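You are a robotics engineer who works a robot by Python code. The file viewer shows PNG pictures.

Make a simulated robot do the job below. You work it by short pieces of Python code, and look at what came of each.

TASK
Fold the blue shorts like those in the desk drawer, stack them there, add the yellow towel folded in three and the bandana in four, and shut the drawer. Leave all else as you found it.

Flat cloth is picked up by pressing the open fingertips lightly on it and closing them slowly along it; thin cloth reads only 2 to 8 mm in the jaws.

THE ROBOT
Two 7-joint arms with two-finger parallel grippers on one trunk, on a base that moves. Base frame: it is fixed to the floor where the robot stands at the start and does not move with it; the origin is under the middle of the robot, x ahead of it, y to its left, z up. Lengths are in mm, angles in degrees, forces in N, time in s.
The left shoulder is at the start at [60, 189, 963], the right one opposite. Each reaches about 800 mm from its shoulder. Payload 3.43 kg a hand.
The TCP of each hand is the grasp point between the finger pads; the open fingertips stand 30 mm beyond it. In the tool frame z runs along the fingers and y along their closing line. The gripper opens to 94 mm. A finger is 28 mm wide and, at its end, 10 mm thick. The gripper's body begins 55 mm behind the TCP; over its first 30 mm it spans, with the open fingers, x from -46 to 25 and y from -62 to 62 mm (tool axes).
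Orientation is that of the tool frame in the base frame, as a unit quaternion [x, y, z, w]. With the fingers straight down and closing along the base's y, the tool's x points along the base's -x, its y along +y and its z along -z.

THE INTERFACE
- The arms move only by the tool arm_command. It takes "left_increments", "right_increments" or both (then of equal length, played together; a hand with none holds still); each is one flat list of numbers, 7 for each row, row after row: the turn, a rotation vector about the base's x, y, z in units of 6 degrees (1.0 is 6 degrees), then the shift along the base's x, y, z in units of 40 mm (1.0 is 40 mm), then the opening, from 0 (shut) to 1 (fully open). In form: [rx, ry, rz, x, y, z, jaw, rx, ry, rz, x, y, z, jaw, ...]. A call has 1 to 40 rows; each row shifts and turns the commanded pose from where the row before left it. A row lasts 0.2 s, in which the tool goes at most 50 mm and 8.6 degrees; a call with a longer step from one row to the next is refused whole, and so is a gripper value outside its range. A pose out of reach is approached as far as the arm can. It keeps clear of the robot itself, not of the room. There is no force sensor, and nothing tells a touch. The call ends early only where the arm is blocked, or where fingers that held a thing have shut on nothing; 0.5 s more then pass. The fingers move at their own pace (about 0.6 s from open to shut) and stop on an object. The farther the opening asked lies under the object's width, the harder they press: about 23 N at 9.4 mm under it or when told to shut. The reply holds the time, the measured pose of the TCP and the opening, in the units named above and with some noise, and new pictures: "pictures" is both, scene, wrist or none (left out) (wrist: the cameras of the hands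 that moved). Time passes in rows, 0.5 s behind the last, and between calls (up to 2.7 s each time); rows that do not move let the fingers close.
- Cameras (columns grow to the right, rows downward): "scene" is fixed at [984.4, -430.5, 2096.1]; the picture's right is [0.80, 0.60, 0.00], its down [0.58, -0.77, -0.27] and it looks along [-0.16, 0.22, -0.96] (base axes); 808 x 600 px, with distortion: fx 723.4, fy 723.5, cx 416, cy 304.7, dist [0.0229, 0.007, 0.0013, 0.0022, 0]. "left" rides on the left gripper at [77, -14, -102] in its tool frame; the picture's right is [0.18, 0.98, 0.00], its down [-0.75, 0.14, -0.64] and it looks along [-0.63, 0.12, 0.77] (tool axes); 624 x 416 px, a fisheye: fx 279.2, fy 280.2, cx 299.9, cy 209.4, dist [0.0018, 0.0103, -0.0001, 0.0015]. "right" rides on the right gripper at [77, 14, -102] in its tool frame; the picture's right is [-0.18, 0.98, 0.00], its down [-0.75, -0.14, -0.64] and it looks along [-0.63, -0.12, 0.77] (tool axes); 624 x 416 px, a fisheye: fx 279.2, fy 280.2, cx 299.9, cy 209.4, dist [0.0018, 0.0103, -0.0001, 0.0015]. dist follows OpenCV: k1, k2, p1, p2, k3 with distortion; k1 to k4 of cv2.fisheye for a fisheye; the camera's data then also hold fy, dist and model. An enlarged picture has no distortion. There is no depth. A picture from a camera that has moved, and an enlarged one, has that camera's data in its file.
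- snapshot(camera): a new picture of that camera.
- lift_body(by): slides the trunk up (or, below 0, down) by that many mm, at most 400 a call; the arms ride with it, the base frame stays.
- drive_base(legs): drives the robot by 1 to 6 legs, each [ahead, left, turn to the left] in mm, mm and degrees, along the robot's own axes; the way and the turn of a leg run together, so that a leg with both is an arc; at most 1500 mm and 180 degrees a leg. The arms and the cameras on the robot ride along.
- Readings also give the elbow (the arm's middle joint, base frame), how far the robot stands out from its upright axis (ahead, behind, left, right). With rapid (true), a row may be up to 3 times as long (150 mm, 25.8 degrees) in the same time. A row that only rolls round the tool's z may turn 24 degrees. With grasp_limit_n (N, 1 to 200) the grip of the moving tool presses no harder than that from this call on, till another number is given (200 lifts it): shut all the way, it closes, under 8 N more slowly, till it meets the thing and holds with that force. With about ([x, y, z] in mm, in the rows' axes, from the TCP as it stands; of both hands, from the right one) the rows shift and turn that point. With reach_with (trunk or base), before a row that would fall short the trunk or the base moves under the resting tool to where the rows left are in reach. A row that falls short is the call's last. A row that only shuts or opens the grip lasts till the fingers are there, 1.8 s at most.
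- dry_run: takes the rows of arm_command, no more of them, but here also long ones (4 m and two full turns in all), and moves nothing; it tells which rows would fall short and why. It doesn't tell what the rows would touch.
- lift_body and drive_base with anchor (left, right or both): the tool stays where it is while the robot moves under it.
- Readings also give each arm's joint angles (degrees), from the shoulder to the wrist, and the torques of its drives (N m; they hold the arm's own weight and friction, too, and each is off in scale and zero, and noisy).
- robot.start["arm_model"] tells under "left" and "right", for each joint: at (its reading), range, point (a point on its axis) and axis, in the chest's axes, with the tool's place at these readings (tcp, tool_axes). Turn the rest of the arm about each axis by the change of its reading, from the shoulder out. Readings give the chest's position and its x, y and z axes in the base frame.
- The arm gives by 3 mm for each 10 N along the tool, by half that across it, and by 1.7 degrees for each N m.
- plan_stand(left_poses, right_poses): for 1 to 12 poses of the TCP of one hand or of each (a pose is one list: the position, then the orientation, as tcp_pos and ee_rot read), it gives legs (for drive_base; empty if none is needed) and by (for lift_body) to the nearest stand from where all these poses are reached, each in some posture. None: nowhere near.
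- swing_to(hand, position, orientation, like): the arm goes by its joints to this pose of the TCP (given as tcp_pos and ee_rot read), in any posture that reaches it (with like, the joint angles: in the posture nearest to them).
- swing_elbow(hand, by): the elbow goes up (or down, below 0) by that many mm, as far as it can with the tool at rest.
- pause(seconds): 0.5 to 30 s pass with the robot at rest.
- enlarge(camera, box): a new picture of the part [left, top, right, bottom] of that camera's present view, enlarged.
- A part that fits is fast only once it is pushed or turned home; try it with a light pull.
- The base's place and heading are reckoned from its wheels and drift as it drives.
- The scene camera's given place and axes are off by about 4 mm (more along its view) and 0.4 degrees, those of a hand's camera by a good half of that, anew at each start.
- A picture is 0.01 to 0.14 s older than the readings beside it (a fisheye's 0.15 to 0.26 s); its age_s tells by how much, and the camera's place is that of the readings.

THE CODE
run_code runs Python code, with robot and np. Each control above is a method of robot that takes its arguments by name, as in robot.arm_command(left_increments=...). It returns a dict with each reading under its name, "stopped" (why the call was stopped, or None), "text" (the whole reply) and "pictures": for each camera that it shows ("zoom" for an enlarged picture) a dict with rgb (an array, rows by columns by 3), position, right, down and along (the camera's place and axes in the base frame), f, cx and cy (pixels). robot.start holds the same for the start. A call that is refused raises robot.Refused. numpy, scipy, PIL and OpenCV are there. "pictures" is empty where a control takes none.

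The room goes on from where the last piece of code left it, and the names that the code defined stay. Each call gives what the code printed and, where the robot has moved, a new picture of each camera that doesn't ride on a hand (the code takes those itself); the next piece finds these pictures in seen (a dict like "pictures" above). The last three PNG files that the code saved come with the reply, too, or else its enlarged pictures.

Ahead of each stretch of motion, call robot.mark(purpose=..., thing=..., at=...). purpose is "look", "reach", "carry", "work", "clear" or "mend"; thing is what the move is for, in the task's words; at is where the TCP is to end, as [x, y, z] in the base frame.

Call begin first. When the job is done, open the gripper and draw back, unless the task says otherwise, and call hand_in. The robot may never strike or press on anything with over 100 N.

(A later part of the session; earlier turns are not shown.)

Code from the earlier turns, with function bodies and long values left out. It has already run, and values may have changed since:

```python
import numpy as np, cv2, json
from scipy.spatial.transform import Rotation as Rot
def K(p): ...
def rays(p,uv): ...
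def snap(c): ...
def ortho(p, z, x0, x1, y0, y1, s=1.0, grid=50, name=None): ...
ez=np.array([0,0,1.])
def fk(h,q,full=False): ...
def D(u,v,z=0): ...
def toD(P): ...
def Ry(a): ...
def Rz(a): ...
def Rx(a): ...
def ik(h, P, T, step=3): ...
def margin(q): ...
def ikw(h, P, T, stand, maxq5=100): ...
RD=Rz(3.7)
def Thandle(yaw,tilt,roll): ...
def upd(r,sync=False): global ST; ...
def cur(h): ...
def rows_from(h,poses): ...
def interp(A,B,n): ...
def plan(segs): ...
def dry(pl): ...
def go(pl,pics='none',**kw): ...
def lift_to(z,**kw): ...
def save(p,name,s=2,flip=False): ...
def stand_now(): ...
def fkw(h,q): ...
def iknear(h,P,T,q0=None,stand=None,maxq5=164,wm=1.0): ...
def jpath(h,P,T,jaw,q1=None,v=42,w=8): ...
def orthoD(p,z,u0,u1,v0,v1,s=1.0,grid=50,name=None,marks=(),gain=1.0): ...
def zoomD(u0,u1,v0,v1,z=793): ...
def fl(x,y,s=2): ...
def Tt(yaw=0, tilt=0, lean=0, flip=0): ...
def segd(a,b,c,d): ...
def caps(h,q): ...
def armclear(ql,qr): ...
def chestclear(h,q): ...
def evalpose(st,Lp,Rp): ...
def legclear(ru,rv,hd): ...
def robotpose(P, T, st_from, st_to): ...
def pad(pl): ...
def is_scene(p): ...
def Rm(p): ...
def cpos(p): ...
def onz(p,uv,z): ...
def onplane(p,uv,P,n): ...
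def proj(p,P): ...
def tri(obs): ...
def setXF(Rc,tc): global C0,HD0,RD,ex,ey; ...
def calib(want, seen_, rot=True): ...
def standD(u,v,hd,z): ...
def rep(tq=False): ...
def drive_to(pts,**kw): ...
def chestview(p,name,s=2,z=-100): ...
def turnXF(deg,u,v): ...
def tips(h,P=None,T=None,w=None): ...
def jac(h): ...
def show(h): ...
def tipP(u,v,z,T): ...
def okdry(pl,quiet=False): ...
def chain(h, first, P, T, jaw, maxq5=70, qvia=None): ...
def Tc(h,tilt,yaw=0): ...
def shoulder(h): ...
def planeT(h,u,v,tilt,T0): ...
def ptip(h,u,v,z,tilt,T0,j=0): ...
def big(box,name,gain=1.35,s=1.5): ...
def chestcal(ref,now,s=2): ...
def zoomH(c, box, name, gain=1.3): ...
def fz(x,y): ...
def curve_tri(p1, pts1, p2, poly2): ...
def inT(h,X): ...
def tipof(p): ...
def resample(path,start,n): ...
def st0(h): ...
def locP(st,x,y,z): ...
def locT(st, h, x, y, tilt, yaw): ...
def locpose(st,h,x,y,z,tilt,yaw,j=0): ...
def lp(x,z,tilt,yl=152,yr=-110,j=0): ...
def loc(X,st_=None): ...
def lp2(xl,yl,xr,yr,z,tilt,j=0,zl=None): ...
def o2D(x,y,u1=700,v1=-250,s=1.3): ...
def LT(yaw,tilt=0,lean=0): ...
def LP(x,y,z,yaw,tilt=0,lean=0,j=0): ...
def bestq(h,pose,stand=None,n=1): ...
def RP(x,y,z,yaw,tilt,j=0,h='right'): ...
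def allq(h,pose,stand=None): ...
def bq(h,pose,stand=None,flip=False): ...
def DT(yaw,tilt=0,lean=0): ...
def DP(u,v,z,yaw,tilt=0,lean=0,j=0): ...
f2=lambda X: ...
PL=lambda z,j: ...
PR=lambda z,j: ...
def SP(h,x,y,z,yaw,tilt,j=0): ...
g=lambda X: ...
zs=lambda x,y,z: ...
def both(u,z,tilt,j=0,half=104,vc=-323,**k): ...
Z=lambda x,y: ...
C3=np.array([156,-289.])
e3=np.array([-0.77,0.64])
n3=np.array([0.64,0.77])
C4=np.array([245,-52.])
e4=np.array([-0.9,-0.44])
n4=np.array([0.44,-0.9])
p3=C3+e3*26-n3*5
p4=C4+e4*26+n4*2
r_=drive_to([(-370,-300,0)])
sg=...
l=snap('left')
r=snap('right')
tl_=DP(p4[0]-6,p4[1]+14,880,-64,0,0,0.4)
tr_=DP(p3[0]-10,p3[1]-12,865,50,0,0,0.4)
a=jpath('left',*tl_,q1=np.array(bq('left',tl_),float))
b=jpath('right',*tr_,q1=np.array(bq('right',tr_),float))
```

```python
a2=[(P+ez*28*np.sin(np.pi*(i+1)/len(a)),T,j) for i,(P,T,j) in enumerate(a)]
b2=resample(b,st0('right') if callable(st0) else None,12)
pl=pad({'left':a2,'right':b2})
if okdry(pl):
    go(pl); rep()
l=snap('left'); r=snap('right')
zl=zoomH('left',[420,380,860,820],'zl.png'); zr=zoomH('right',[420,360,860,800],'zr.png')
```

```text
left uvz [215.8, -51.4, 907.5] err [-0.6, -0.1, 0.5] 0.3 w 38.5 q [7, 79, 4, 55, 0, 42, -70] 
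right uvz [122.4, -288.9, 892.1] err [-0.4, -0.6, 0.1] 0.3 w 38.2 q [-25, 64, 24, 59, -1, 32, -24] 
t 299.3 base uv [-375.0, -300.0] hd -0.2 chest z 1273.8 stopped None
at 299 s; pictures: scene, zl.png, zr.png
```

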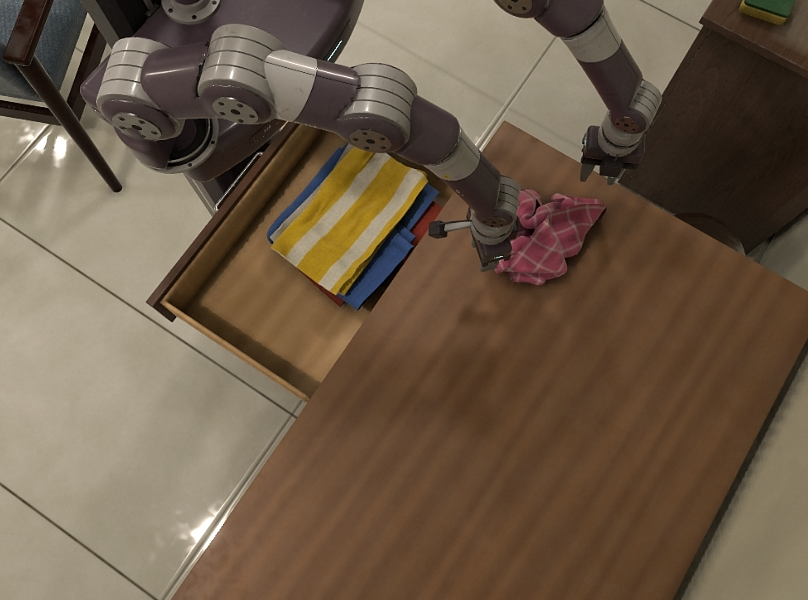

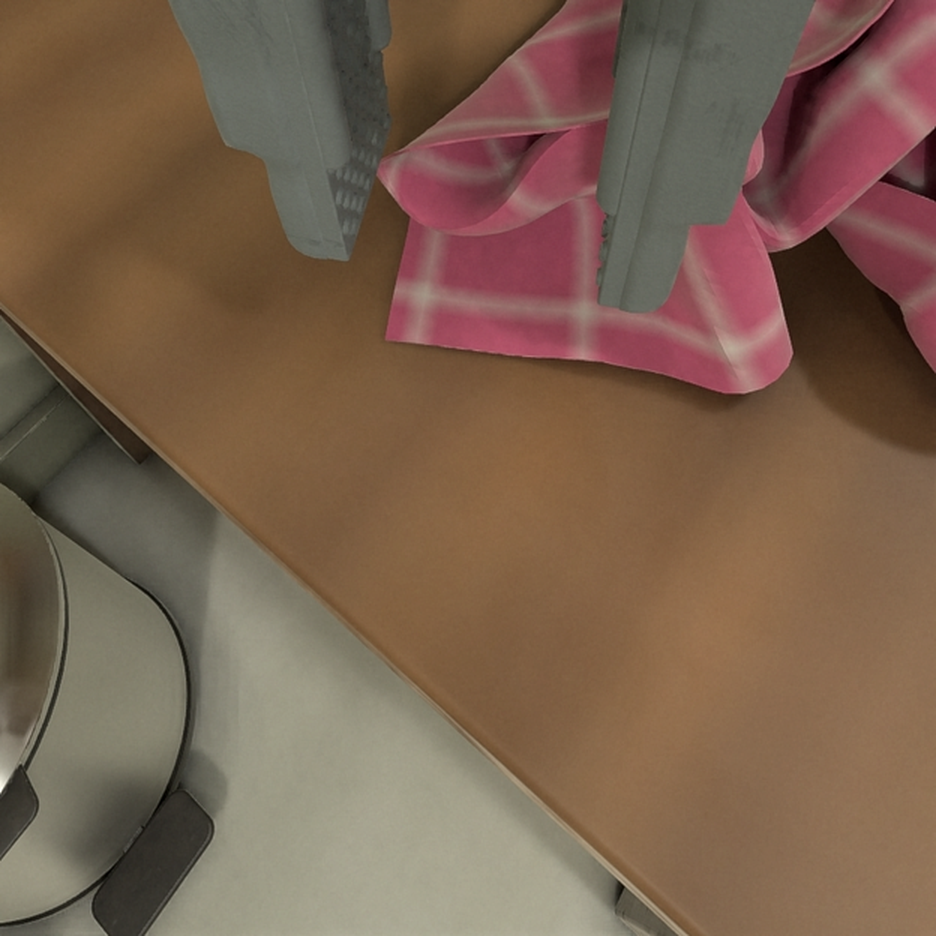

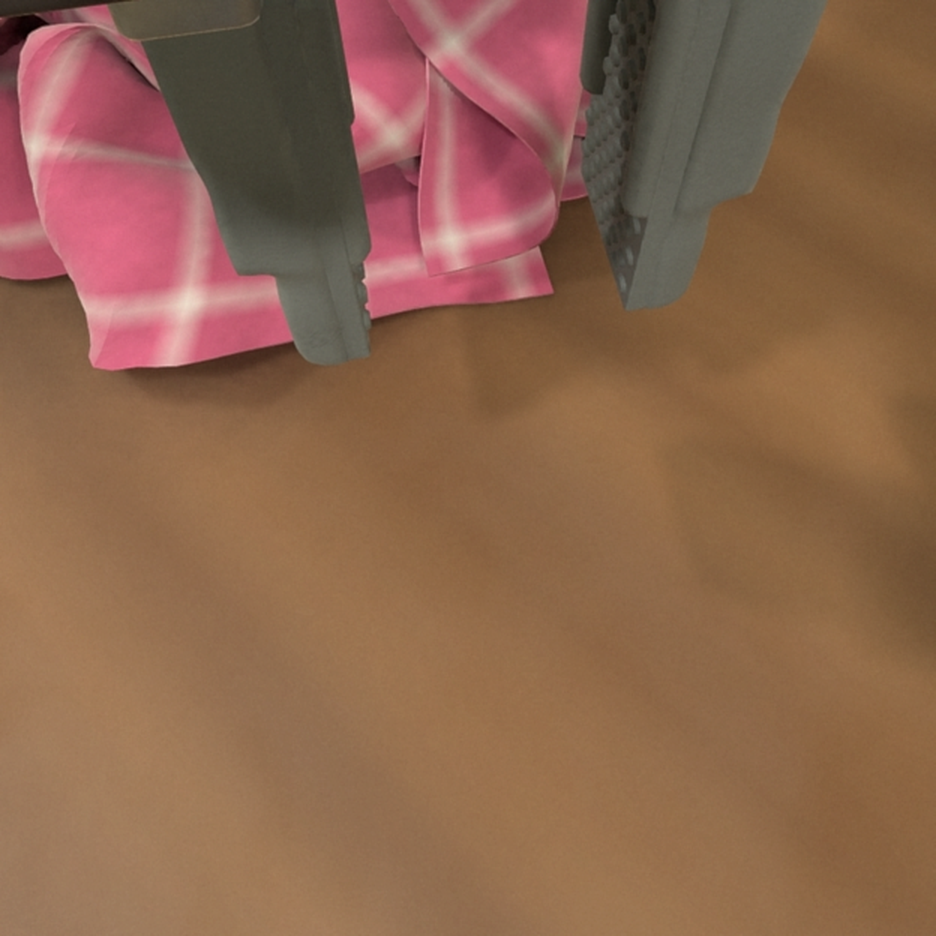

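```python
g1=lambda X:toD(X).round(1)
C4=g1(onz(zl,fz(386,340),800))[:2]; E4=g1(onz(zl,fz(590,361),800))[:2]; print('C4',C4,E4,'e2',g1(onz(zl,fz(410,222),800)))
e4=(E4-C4)/np.linalg.norm(E4-C4); n4=np.array([-e4[1],e4[0]]); print(e4,n4,np.linalg.norm(E4-C4))
an=lambda X,C,e,n:(round(float((X[:2]-C)@e),1),round(float((X[:2]-C)@n),1),X[2])
for z in (808,816,824,835): print('curl4',[an(g1(onz(zl,fz(*xy),z)),C4,e4,n4) for xy in ((378,172),(460,235),(590,195),(545,133))])
C3=g1(onz(zr,fz(553,293),800))[:2]; E3=g1(onz(zr,fz(372,319),800))[:2]; print('C3',C3,E3)
e3=(E3-C3)/np.linalg.norm(E3-C3); n3=np.array([e3[1],-e3[0]]); print(e3,n3,np.linalg.norm(E3-C3))
for z in (803,808,814,822): print('C1',[an(g1(onz(zr,fz(*xy),z)),C3,e3,n3) for xy in ((428,276),(500,260),(550,235),(558,190),(420,190))])
# with the earlier right-camera view
zr0=zr
```

```text
C4 [239.7 -46.7] [198.  -71.7] e2 [255.6 -74.8 800. ]
[-0.85767435 -0.51419326] [ 0.51419326 -0.85767435] 48.619851912567555
curl4 [(-8.7, 41.6, np.float64(808.0)), (14.9, 25.4, np.float64(808.0)), (46.7, 40.4, np.float64(808.0)), (34.1, 58.6, np.float64(808.0))]
curl4 [(-7.0, 36.5, np.float64(816.0)), (15.5, 21.0, np.float64(816.0)), (46.2, 35.4, np.float64(816.0)), (33.9, 52.9, np.float64(816.0))]
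curl4 [(-5.5, 31.4, np.float64(824.0)), (16.2, 16.5, np.float64(824.0)), (45.5, 30.3, np.float64(824.0)), (33.9, 47.2, np.float64(824.0))]
curl4 [(-3.3, 24.5, np.float64(835.0)), (17.1, 10.5, np.float64(835.0)), (44.6, 23.5, np.float64(835.0)), (33.7, 39.3, np.float64(835.0))]
C3 [ 152.1 -285.3] [ 120.7 -257.5]
[-0.74872342  0.66288252] [0.66288252 0.74872342] 41.93804954930546
C1 [(28.2, 7.2, np.float64(803.0)), (11.0, 8.8, np.float64(803.0)), (-2.0, 13.6, np.float64(803.0)), (-6.5, 26.0, np.float64(803.0)), (27.2, 31.3, np.float64(803.0))]
C1 [(28.3, 4.5, np.float64(808.0)), (11.6, 6.0, np.float64(808.0)), (-1.0, 10.6, np.float64(808.0)), (-5.5, 22.8, np.float64(808.0)), (27.3, 27.9, np.float64(808.0))]
C1 [(28.4, 1.2, np.float64(814.0)), (12.3, 2.6, np.float64(814.0)), (0.1, 7.2, np.float64(814.0)), (-4.2, 18.8, np.float64(814.0)), (27.6, 23.8, np.float64(814.0))]
C1 [(28.7, -3.4, np.float64(822.0)), (13.2, -2.0, np.float64(822.0)), (1.6, 2.4, np.float64(822.0)), (-2.6, 13.5, np.float64(822.0)), (27.9, 18.3, np.float64(822.0))]
at 299 s; pictures: none, as the robot has not moved
```

```python
yR=np.degrees(np.arctan2(n3[1],n3[0]))+90; yL=np.degrees(np.arctan2(n4[1],n4[0]))-90; print(yL,yR)
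def BP(h,al,n,z,j,tc=0,tn=0):
    # tc: tilt about the closing line (fingers toward the corner), tn: tilt that lowers the outer finger
    C,e,nn,y=(C4,e4,n4,yL) if h=='left' else (C3,e3,n3,yR)
    q=C+e*al+nn*n; E=RD@np.array([e[0],e[1],0]); N=RD@np.array([nn[0],nn[1],0])
    T=DT(y); dn=np.array([0,0,-1.])
    T=Rot.from_rotvec(np.cross(dn,-E)*np.radians(tc)+np.cross(dn,N)*np.radians(tn)).as_matrix()@T
    return (D(q[0],q[1],z)-T[:,2]*27,T,j)
for tc in (0,5,8): print(tc,bq('left',BP('left',13,-29,803,.32,tc)),bq('left',BP('left',13,19,800,.32,tc)))
print(bq('right',BP('right',13,-29,803,.32)),bq('right',BP('right',13,19,800,.32)))
sg=[dict(left=BP('left',13,-31,830,.33,4),right=BP('right',13,-31,830,.33),v=20,w=8),dict(left=BP('left',13,-31,810,.33,4),right=BP('right',13,-31,810,.33),v=10)]
sg2=[dict(left=BP('left',13,19,806,.33,4),right=BP('right',13,19,806,.33),v=8),dict(left=BP('left',13,19,799,.33,4),right=BP('right',13,19,799,.33),v=8)]
print(okdry(sg+sg2))
```

```text
-149.056453618592 138.47991750426968
0 [9, 97, 0, 38, 0, 45, -158] None
5 [8, 95, -7, 54, -4, 32, -154] [3, 100, -4, 38, -4, 42, -150]
8 [8, 90, 1, 55, -7, 27, -150] [3, 98, -6, 47, -7, 34, -146]
[-24, 84, 5, 64, 0, 27, -115] [-26, 95, -2, 47, 0, 40, -113]
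True
at 299 s; pictures: scene
```

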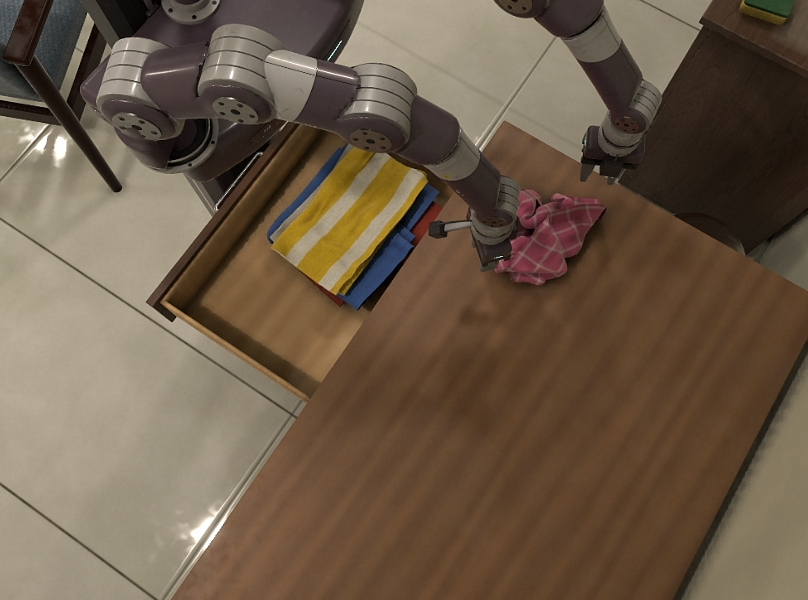

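```python
robot.mark(purpose='reach',thing='bandana',at=[float(x) for x in BP('right',13,19,801,0)[0]])
sg=[dict(left=BP('left',13,-33,828,.33,4),right=BP('right',13,-33,828,.33),v=20,w=8),dict(left=BP('left',13,-33,810,.33,4),right=BP('right',13,-33,810,.33),v=10),dict(left=BP('left',13,-33,805,.33,4),right=BP('right',13,-33,801,.33),v=5)]
go(sg); rep(True)
zl=zoomH('left',[420,300,860,740],'zl.png'); zr=zoomH('right',[420,300,860,740],'zr.png')
```

```text
left uvz [209.4, -26.2, 832.7] err [-0.6, -0.2, 0.8] 0.4 w 32.5 q [9, 90, 5, 47, -2, 35, -156] ('tq', [0.27, -16.93, -9.34, -4.05, 0.05, -0.11, -0.12])
right uvz [119.1, -302.3, 829.5] err [-1.4, -0.9, 1.5] 0.3 w 32.2 q [-24, 76, 23, 52, 0, 29, -116] ('tq', [-0.89, -22.35, -10.74, -2.68, -0.16, -0.17, 0.01])
t 302.8 base uv [-375.0, -300.0] hd -0.2 chest z 1273.9 stopped None
at 303 s; pictures: scene, zl.png, zr.png
```

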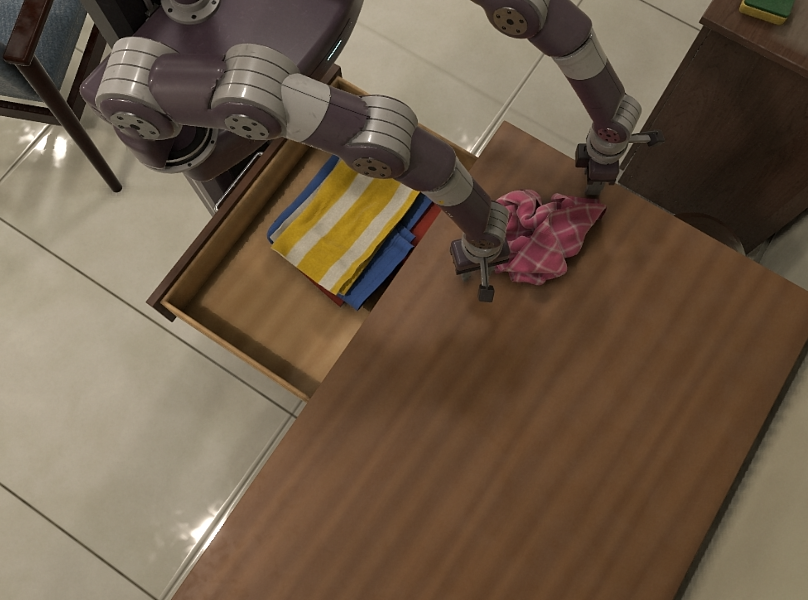

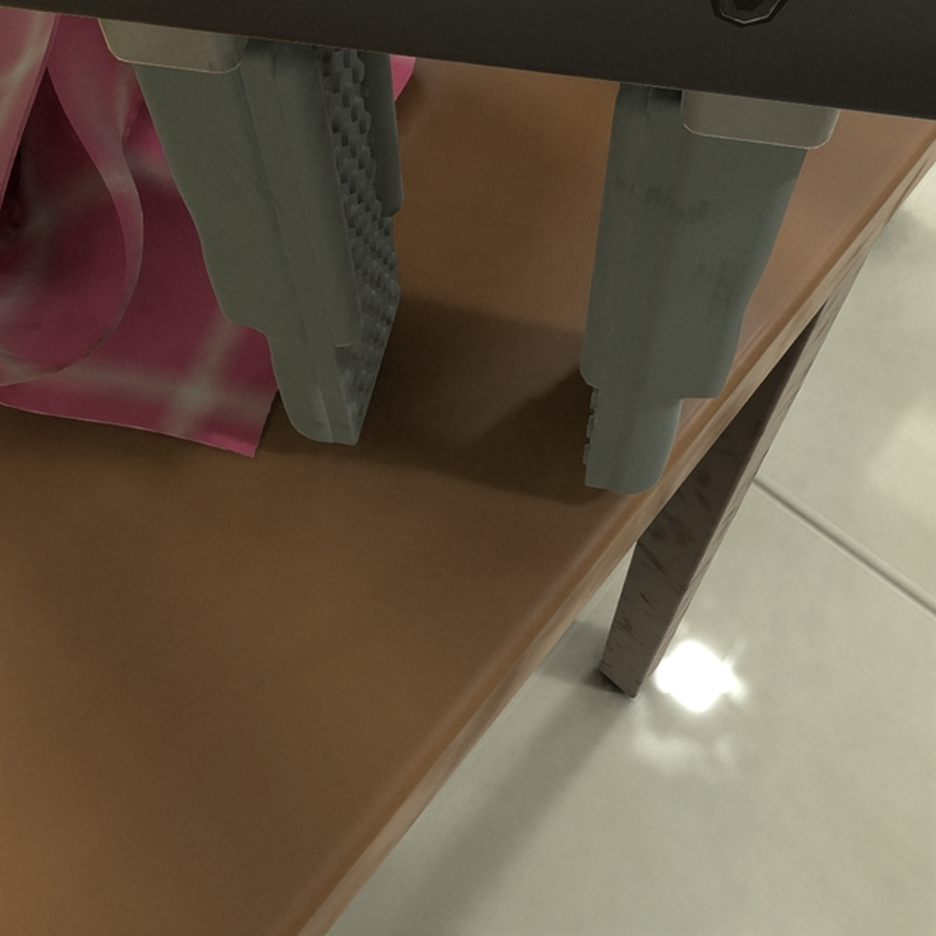

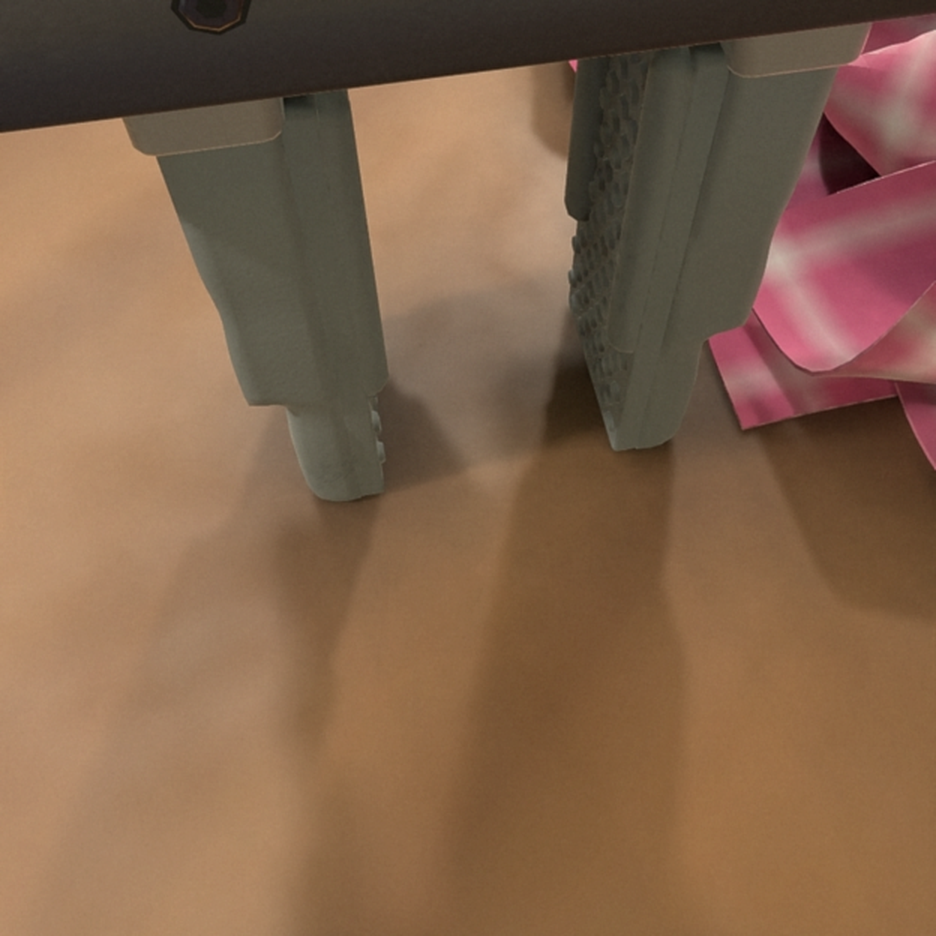

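```python
print('C4',an(g1(onz(zl,fz(253,457),800)),C4,e4,n4),an(g1(onz(zl,fz(278,390),800)),C4,e4,n4),'finger',an(g1(onz(zl,fz(357,443),803)),C4,e4,n4),an(g1(onz(zl,fz(586,486),803)),C4,e4,n4))
print('C3',an(g1(onz(zr,fz(742,430),800)),C3,e3,n3),an(g1(onz(zr,fz(709,340),800)),C3,e3,n3),'finger',an(g1(onz(zr,fz(614,451),799.5)),C3,e3,n3),an(g1(onz(zr,fz(383,493),799.5)),C3,e3,n3))
X,e=tri([(zr,fz(780,262)),(zr0,fz(447,238))]); print('C1 cross',an(toD(X),C3,e3,n3),e)
sg=[dict(left=BP('left',13,-28,809,.33,4),right=BP('right',13,-28,805.5,.33),n=1),dict(left=BP('left',14,18,809,.33,4),right=BP('right',14,19,805.5,.33),v=8)]
go(sg); rep()
zl=zoomH('left',[420,300,860,740],'zl.png'); zr=zoomH('right',[420,300,860,740],'zr.png')
```

```text
C4 (-1.9, -1.0, np.float64(800.0)) (9.4, -1.2, np.float64(800.0)) finger (1.9, -16.4, np.float64(803.0)) (1.6, -50.5, np.float64(803.0))
C3 (-0.6, 1.3, np.float64(800.0)) (15.6, 1.7, np.float64(800.0)) finger (-0.1, -18.1, np.float64(799.5)) (-0.4, -52.2, np.float64(799.5))
C1 cross (22.7, 14.3, np.float64(807.6)) [0.4, 0.4]
left uvz [235.7, -70.9, 836.8] err [0.4, -0.6, 0.9] 0.4 w 32.5 q [4, 96, 0, 38, -2, 42, -150] 
right uvz [153.2, -263.2, 831.6] err [-1.0, -1.4, -0.9] 0.3 w 32.0 q [-26, 88, 12, 38, 0, 41, -113] 
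t 304.6 base uv [-375.0, -300.0] hd -0.2 chest z 1273.8 stopped None
at 305 s; pictures: scene, zl.png, zr.png
```

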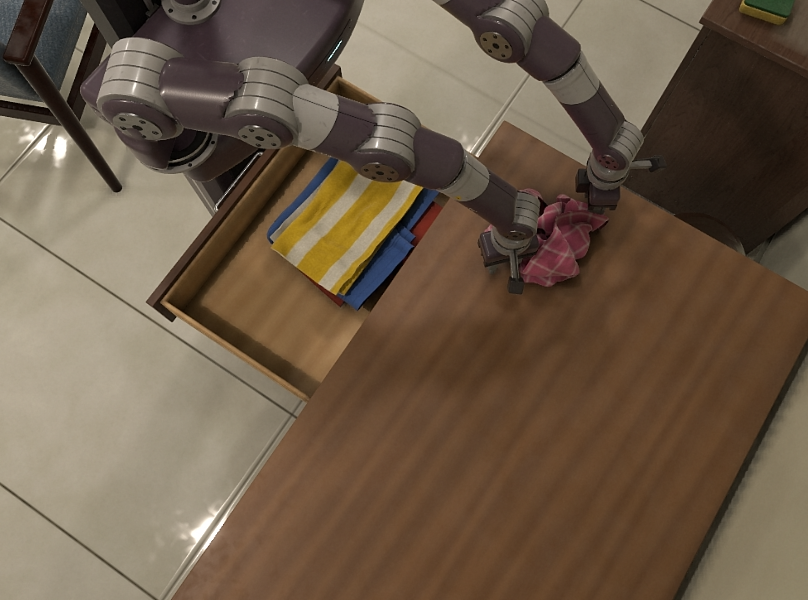

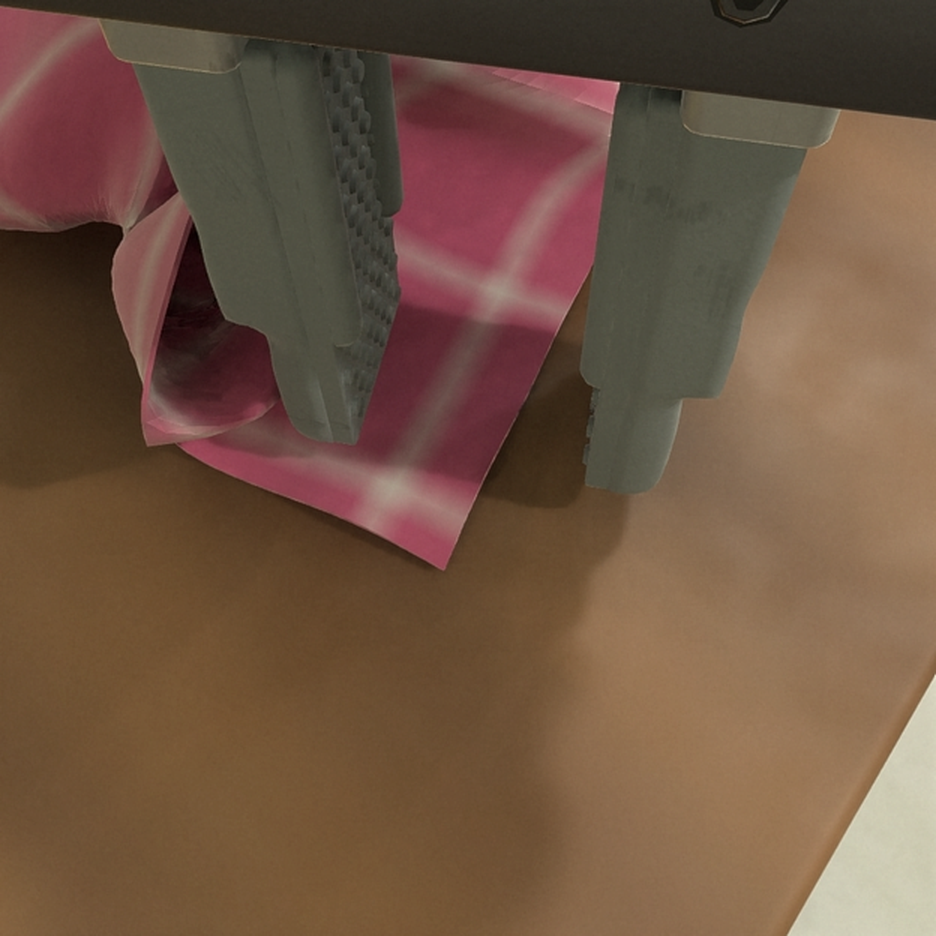

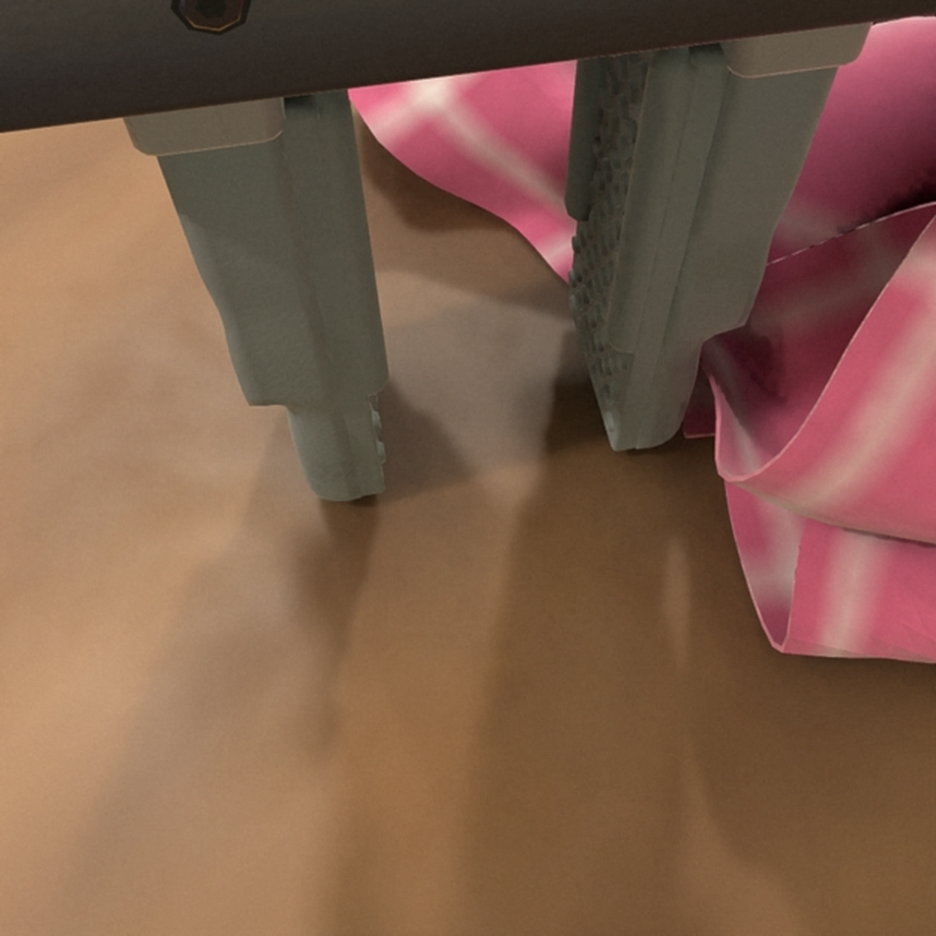

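```python
r=snap('right'); save(r,'r.png',2,True)
zr2=zoomH('right',[640,380,880,620],'zr.png',1.8)
zb=big([485,180,625,300],'zb.png',1.5,1.5)
```

```text
at 305 s; pictures: r.png, zr.png, zb.png
```

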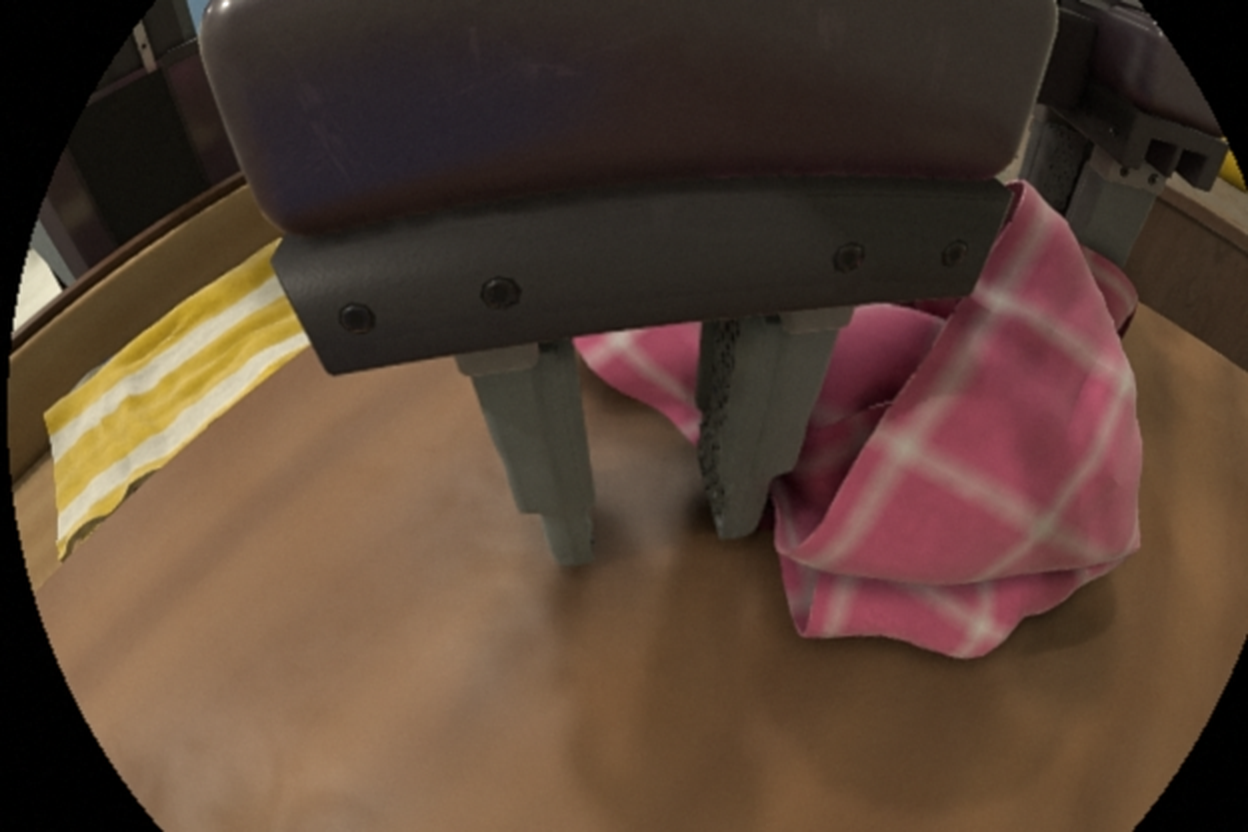

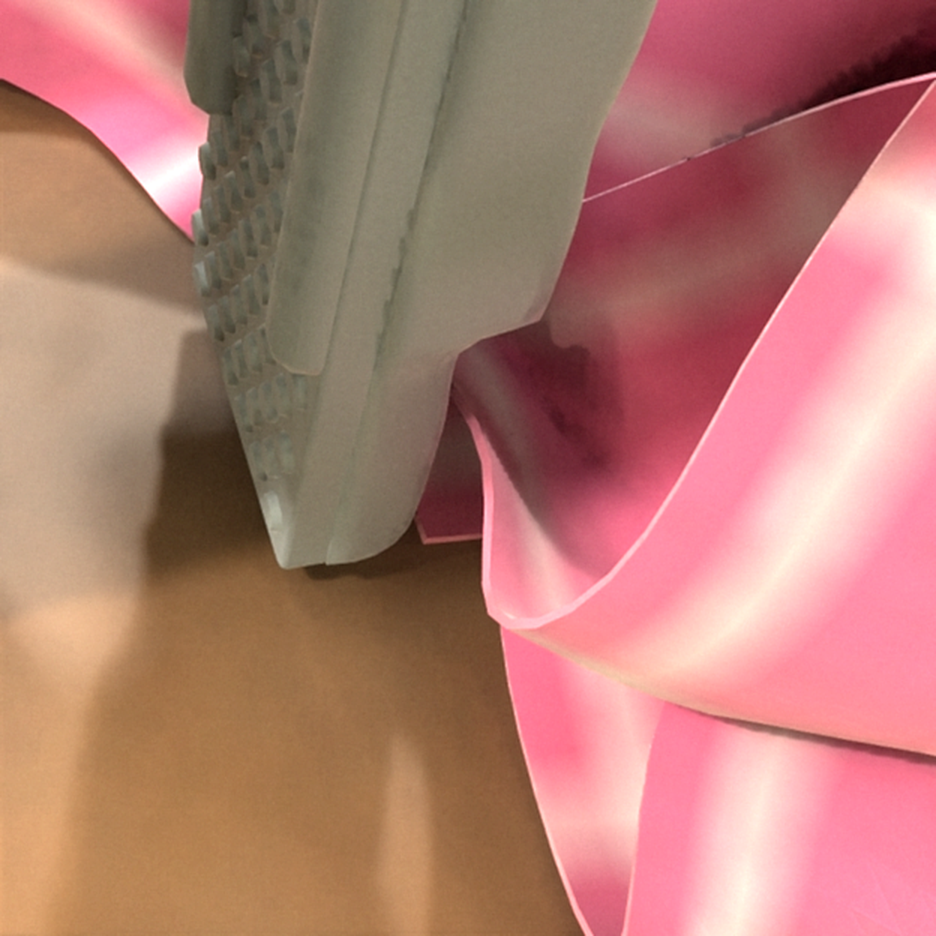

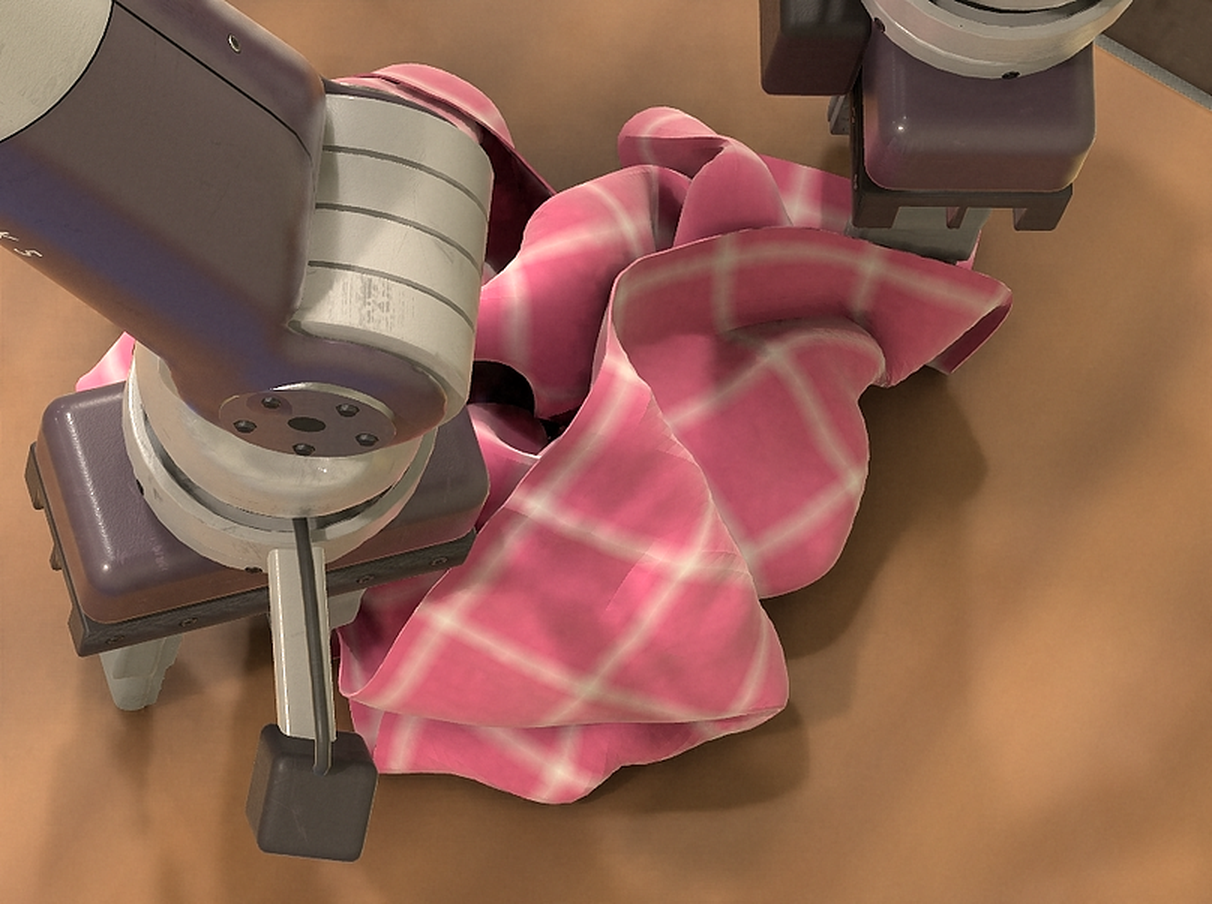

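```python
print('C4',an(g1(onz(zl,fz(443,570),800)),C4,e4,n4),an(g1(onz(zl,fz(590,268),800)),C4,e4,n4),'e2',an(g1(onz(zl,fz(180,445),800)),C4,e4,n4))
print('C3',an(g1(onz(zr2,fz(422,543),801)),C3,e3,n3),'curl',an(g1(onz(zr2,fz(500,620),818)),C3,e3,n3))
robot.mark(purpose='mend',thing='bandana',at=[float(x) for x in BP('right',10,50,809,0)[0]])
sg=[dict(left=BP('left',11,21,809,.33,4),right=BP('right',12,16,809.5,.33),n=2),dict(left=BP('left',6,29,809,.33,5),right=BP('right',10,50,809.5,.33),v=7)]
if okdry(sg): go(sg); rep()
zl=zoomH('left',[420,300,860,740],'zl.png'); zr=zoomH('right',[420,300,860,740],'zr.png')
```

```text
C4 (-11.1, 19.7, np.float64(800.0)) (44.6, 5.5, np.float64(800.0)) e2 (0.1, 64.2, np.float64(800.0))
C3 (1.2, 44.8, np.float64(801.0)) curl (-13.1, 42.5, np.float64(818.0))
left uvz [247.1, -75.7, 836.7] err [-0.4, 0.1, 0.8] 0.2 w 32.5 q [3, 101, -3, 32, -3, 46, -150] 
right uvz [175.9, -243.0, 835.6] err [-1.9, -1.8, -0.9] 0.3 w 32.0 q [-27, 102, 0, 24, 0, 54, -112] 
t 307.3 base uv [-375.0, -300.0] hd -0.2 chest z 1273.8 stopped None
at 307 s; pictures: scene, zl.png, zr.png
```

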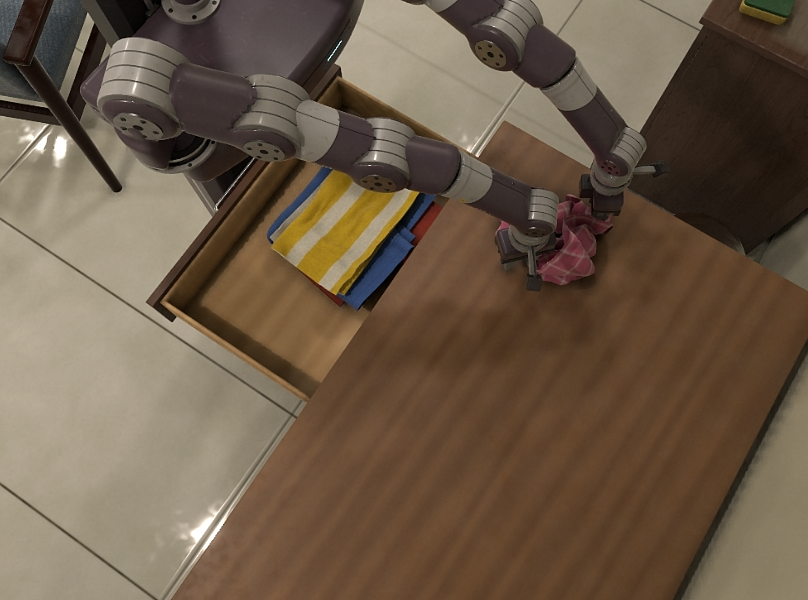

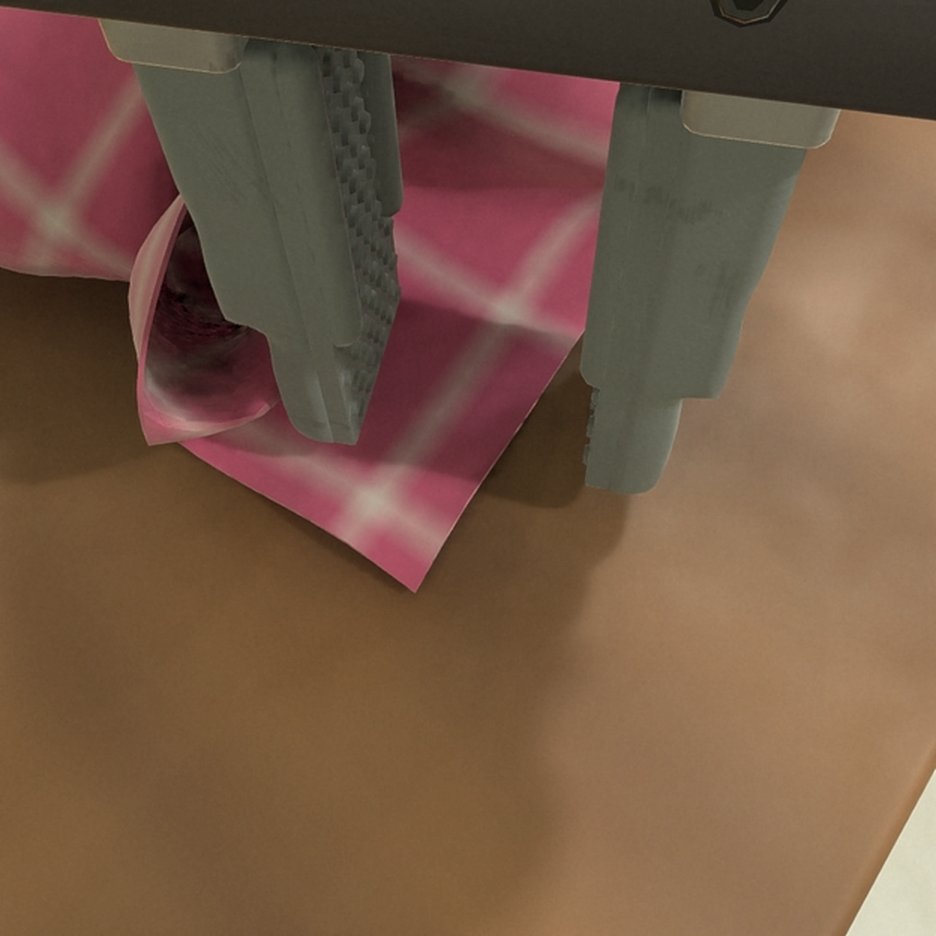

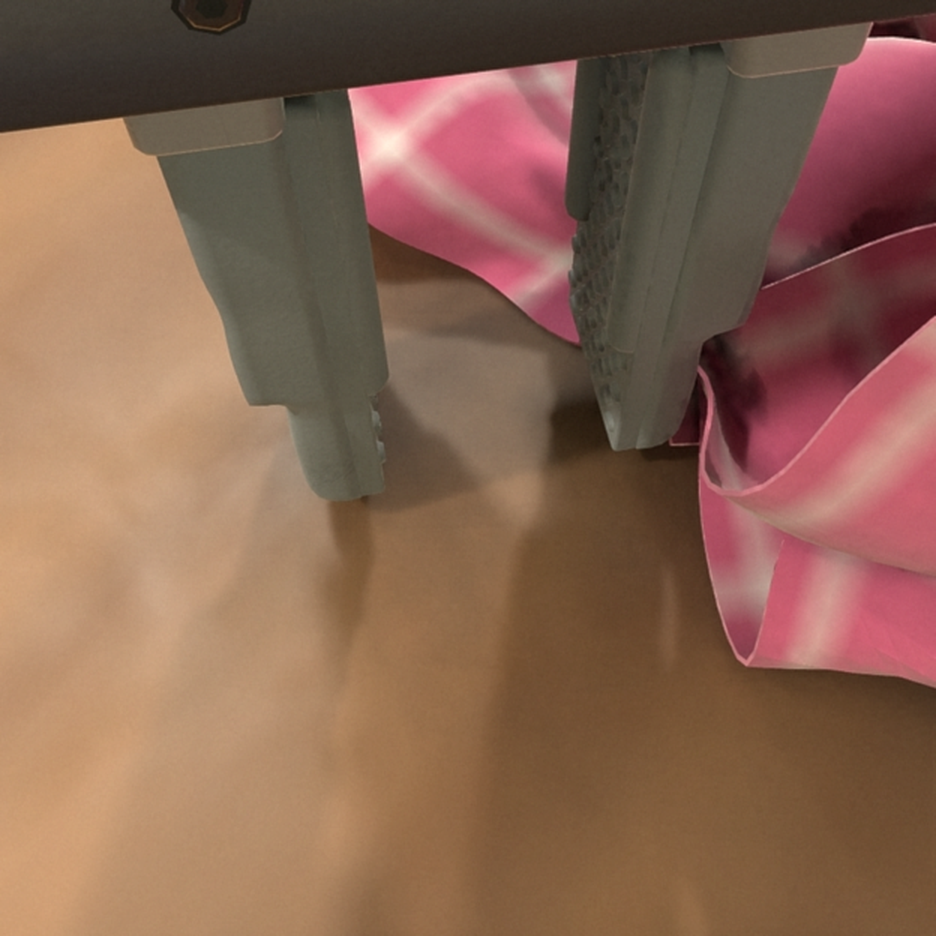

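```python
c=g1(onz(zl,fz(416,592),801))[:2]; e=g1(onz(zl,fz(584,330),801))[:2]
C4=c; e4=(e-c)/np.linalg.norm(e-c); n4=np.array([-e4[1],e4[0]]); yL=np.degrees(np.arctan2(n4[1],n4[0]))-90
print(C4,e4,n4,yL,'fingers',[an(toD(t).round(1),C4,e4,n4) for t in tips('left')])
print(bq('left',BP('left',22,11,803,.3,6)),bq('left',BP('left',22,11,803,.3,9)))
for z in (801,808): print('strip',[g1(onz(zr,fz(*xy),z))[:2] for xy in ((370,225),(470,270),(520,308),(580,345),(670,443),(385,150),(565,265))])
```

```text
[276.5 -63.1] [-0.98611892 -0.16604056] [ 0.16604056 -0.98611892] -170.44231206860104 fingers [(10.8, 17.0, np.float64(807.9)), (34.9, 26.6, np.float64(805.7)), (22.6, -13.1, np.float64(807.9)), (46.7, -3.7, np.float64(805.7))]
None [3, 99, -1, 36, -2, 37, -172]
strip [array([ 136.5, -226.5]), array([ 157.1, -223.4]), array([ 168.8, -224.6]), array([ 181. , -224.5]), array([ 201.8, -230.8]), array([ 126. , -210.6]), array([ 169.5, -212.4])]
strip [array([ 140.9, -230.5]), array([ 160.5, -227.6]), array([ 171.6, -228.7]), array([ 183.1, -228.7]), array([ 202.9, -234.6]), array([ 131. , -215.4]), array([ 172.3, -217.1])]
at 307 s; pictures: none, as the robot has not moved
```

```python
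yL=-158
robot.mark(purpose='reach',thing='bandana',at=[float(x) for x in BP('left',23,10.5,802,0,8,2)[0]])
R1=DP(165,-252,822,145,0,0,.33); R2=DP(150,-243,850,160,0,0,.4)
sg=[dict(left=BP('left',23,10.5,809,.29,8,2),right=R1,n=2),dict(left=BP('left',23,10.5,802.3,.29,8,2),right=R2,n=3),dict(left=BP('left',23,10.5,802.3,.29,8,2),n=1),dict(left=BP('left',23,10.5,802.3,0,8,1),n=7),dict(left=BP('left',23,10.5,802.3,0,8,1),n=2)]
if okdry(sg): go(sg); rep(True)
zl=zoomH('left',[420,300,860,740],'zl.png'); zr=zoomH('right',[420,300,900,780],'zr.png')
```

```text
left uvz [250.4, -78.2, 831.0] err [-1.3, -0.8, 2.0] 0.1 w 0.0 q [4, 98, -2, 39, 0, 37, -161] ('tq', [-0.17, -16.2, -9.08, -3.83, 0.06, -0.16, -0.07])
right uvz [147.5, -244.7, 877.2] err [-2.5, -1.7, 0.2] 0.4 w 38.2 q [-28, 78, 12, 49, 0, 40, -132] ('tq', [-0.85, -26.07, -13.12, -3.08, -0.21, -0.05, -0.02])
t 310.8 base uv [-375.0, -300.0] hd -0.2 chest z 1271.5 stopped None
at 311 s; pictures: scene, zl.png, zr.png
```

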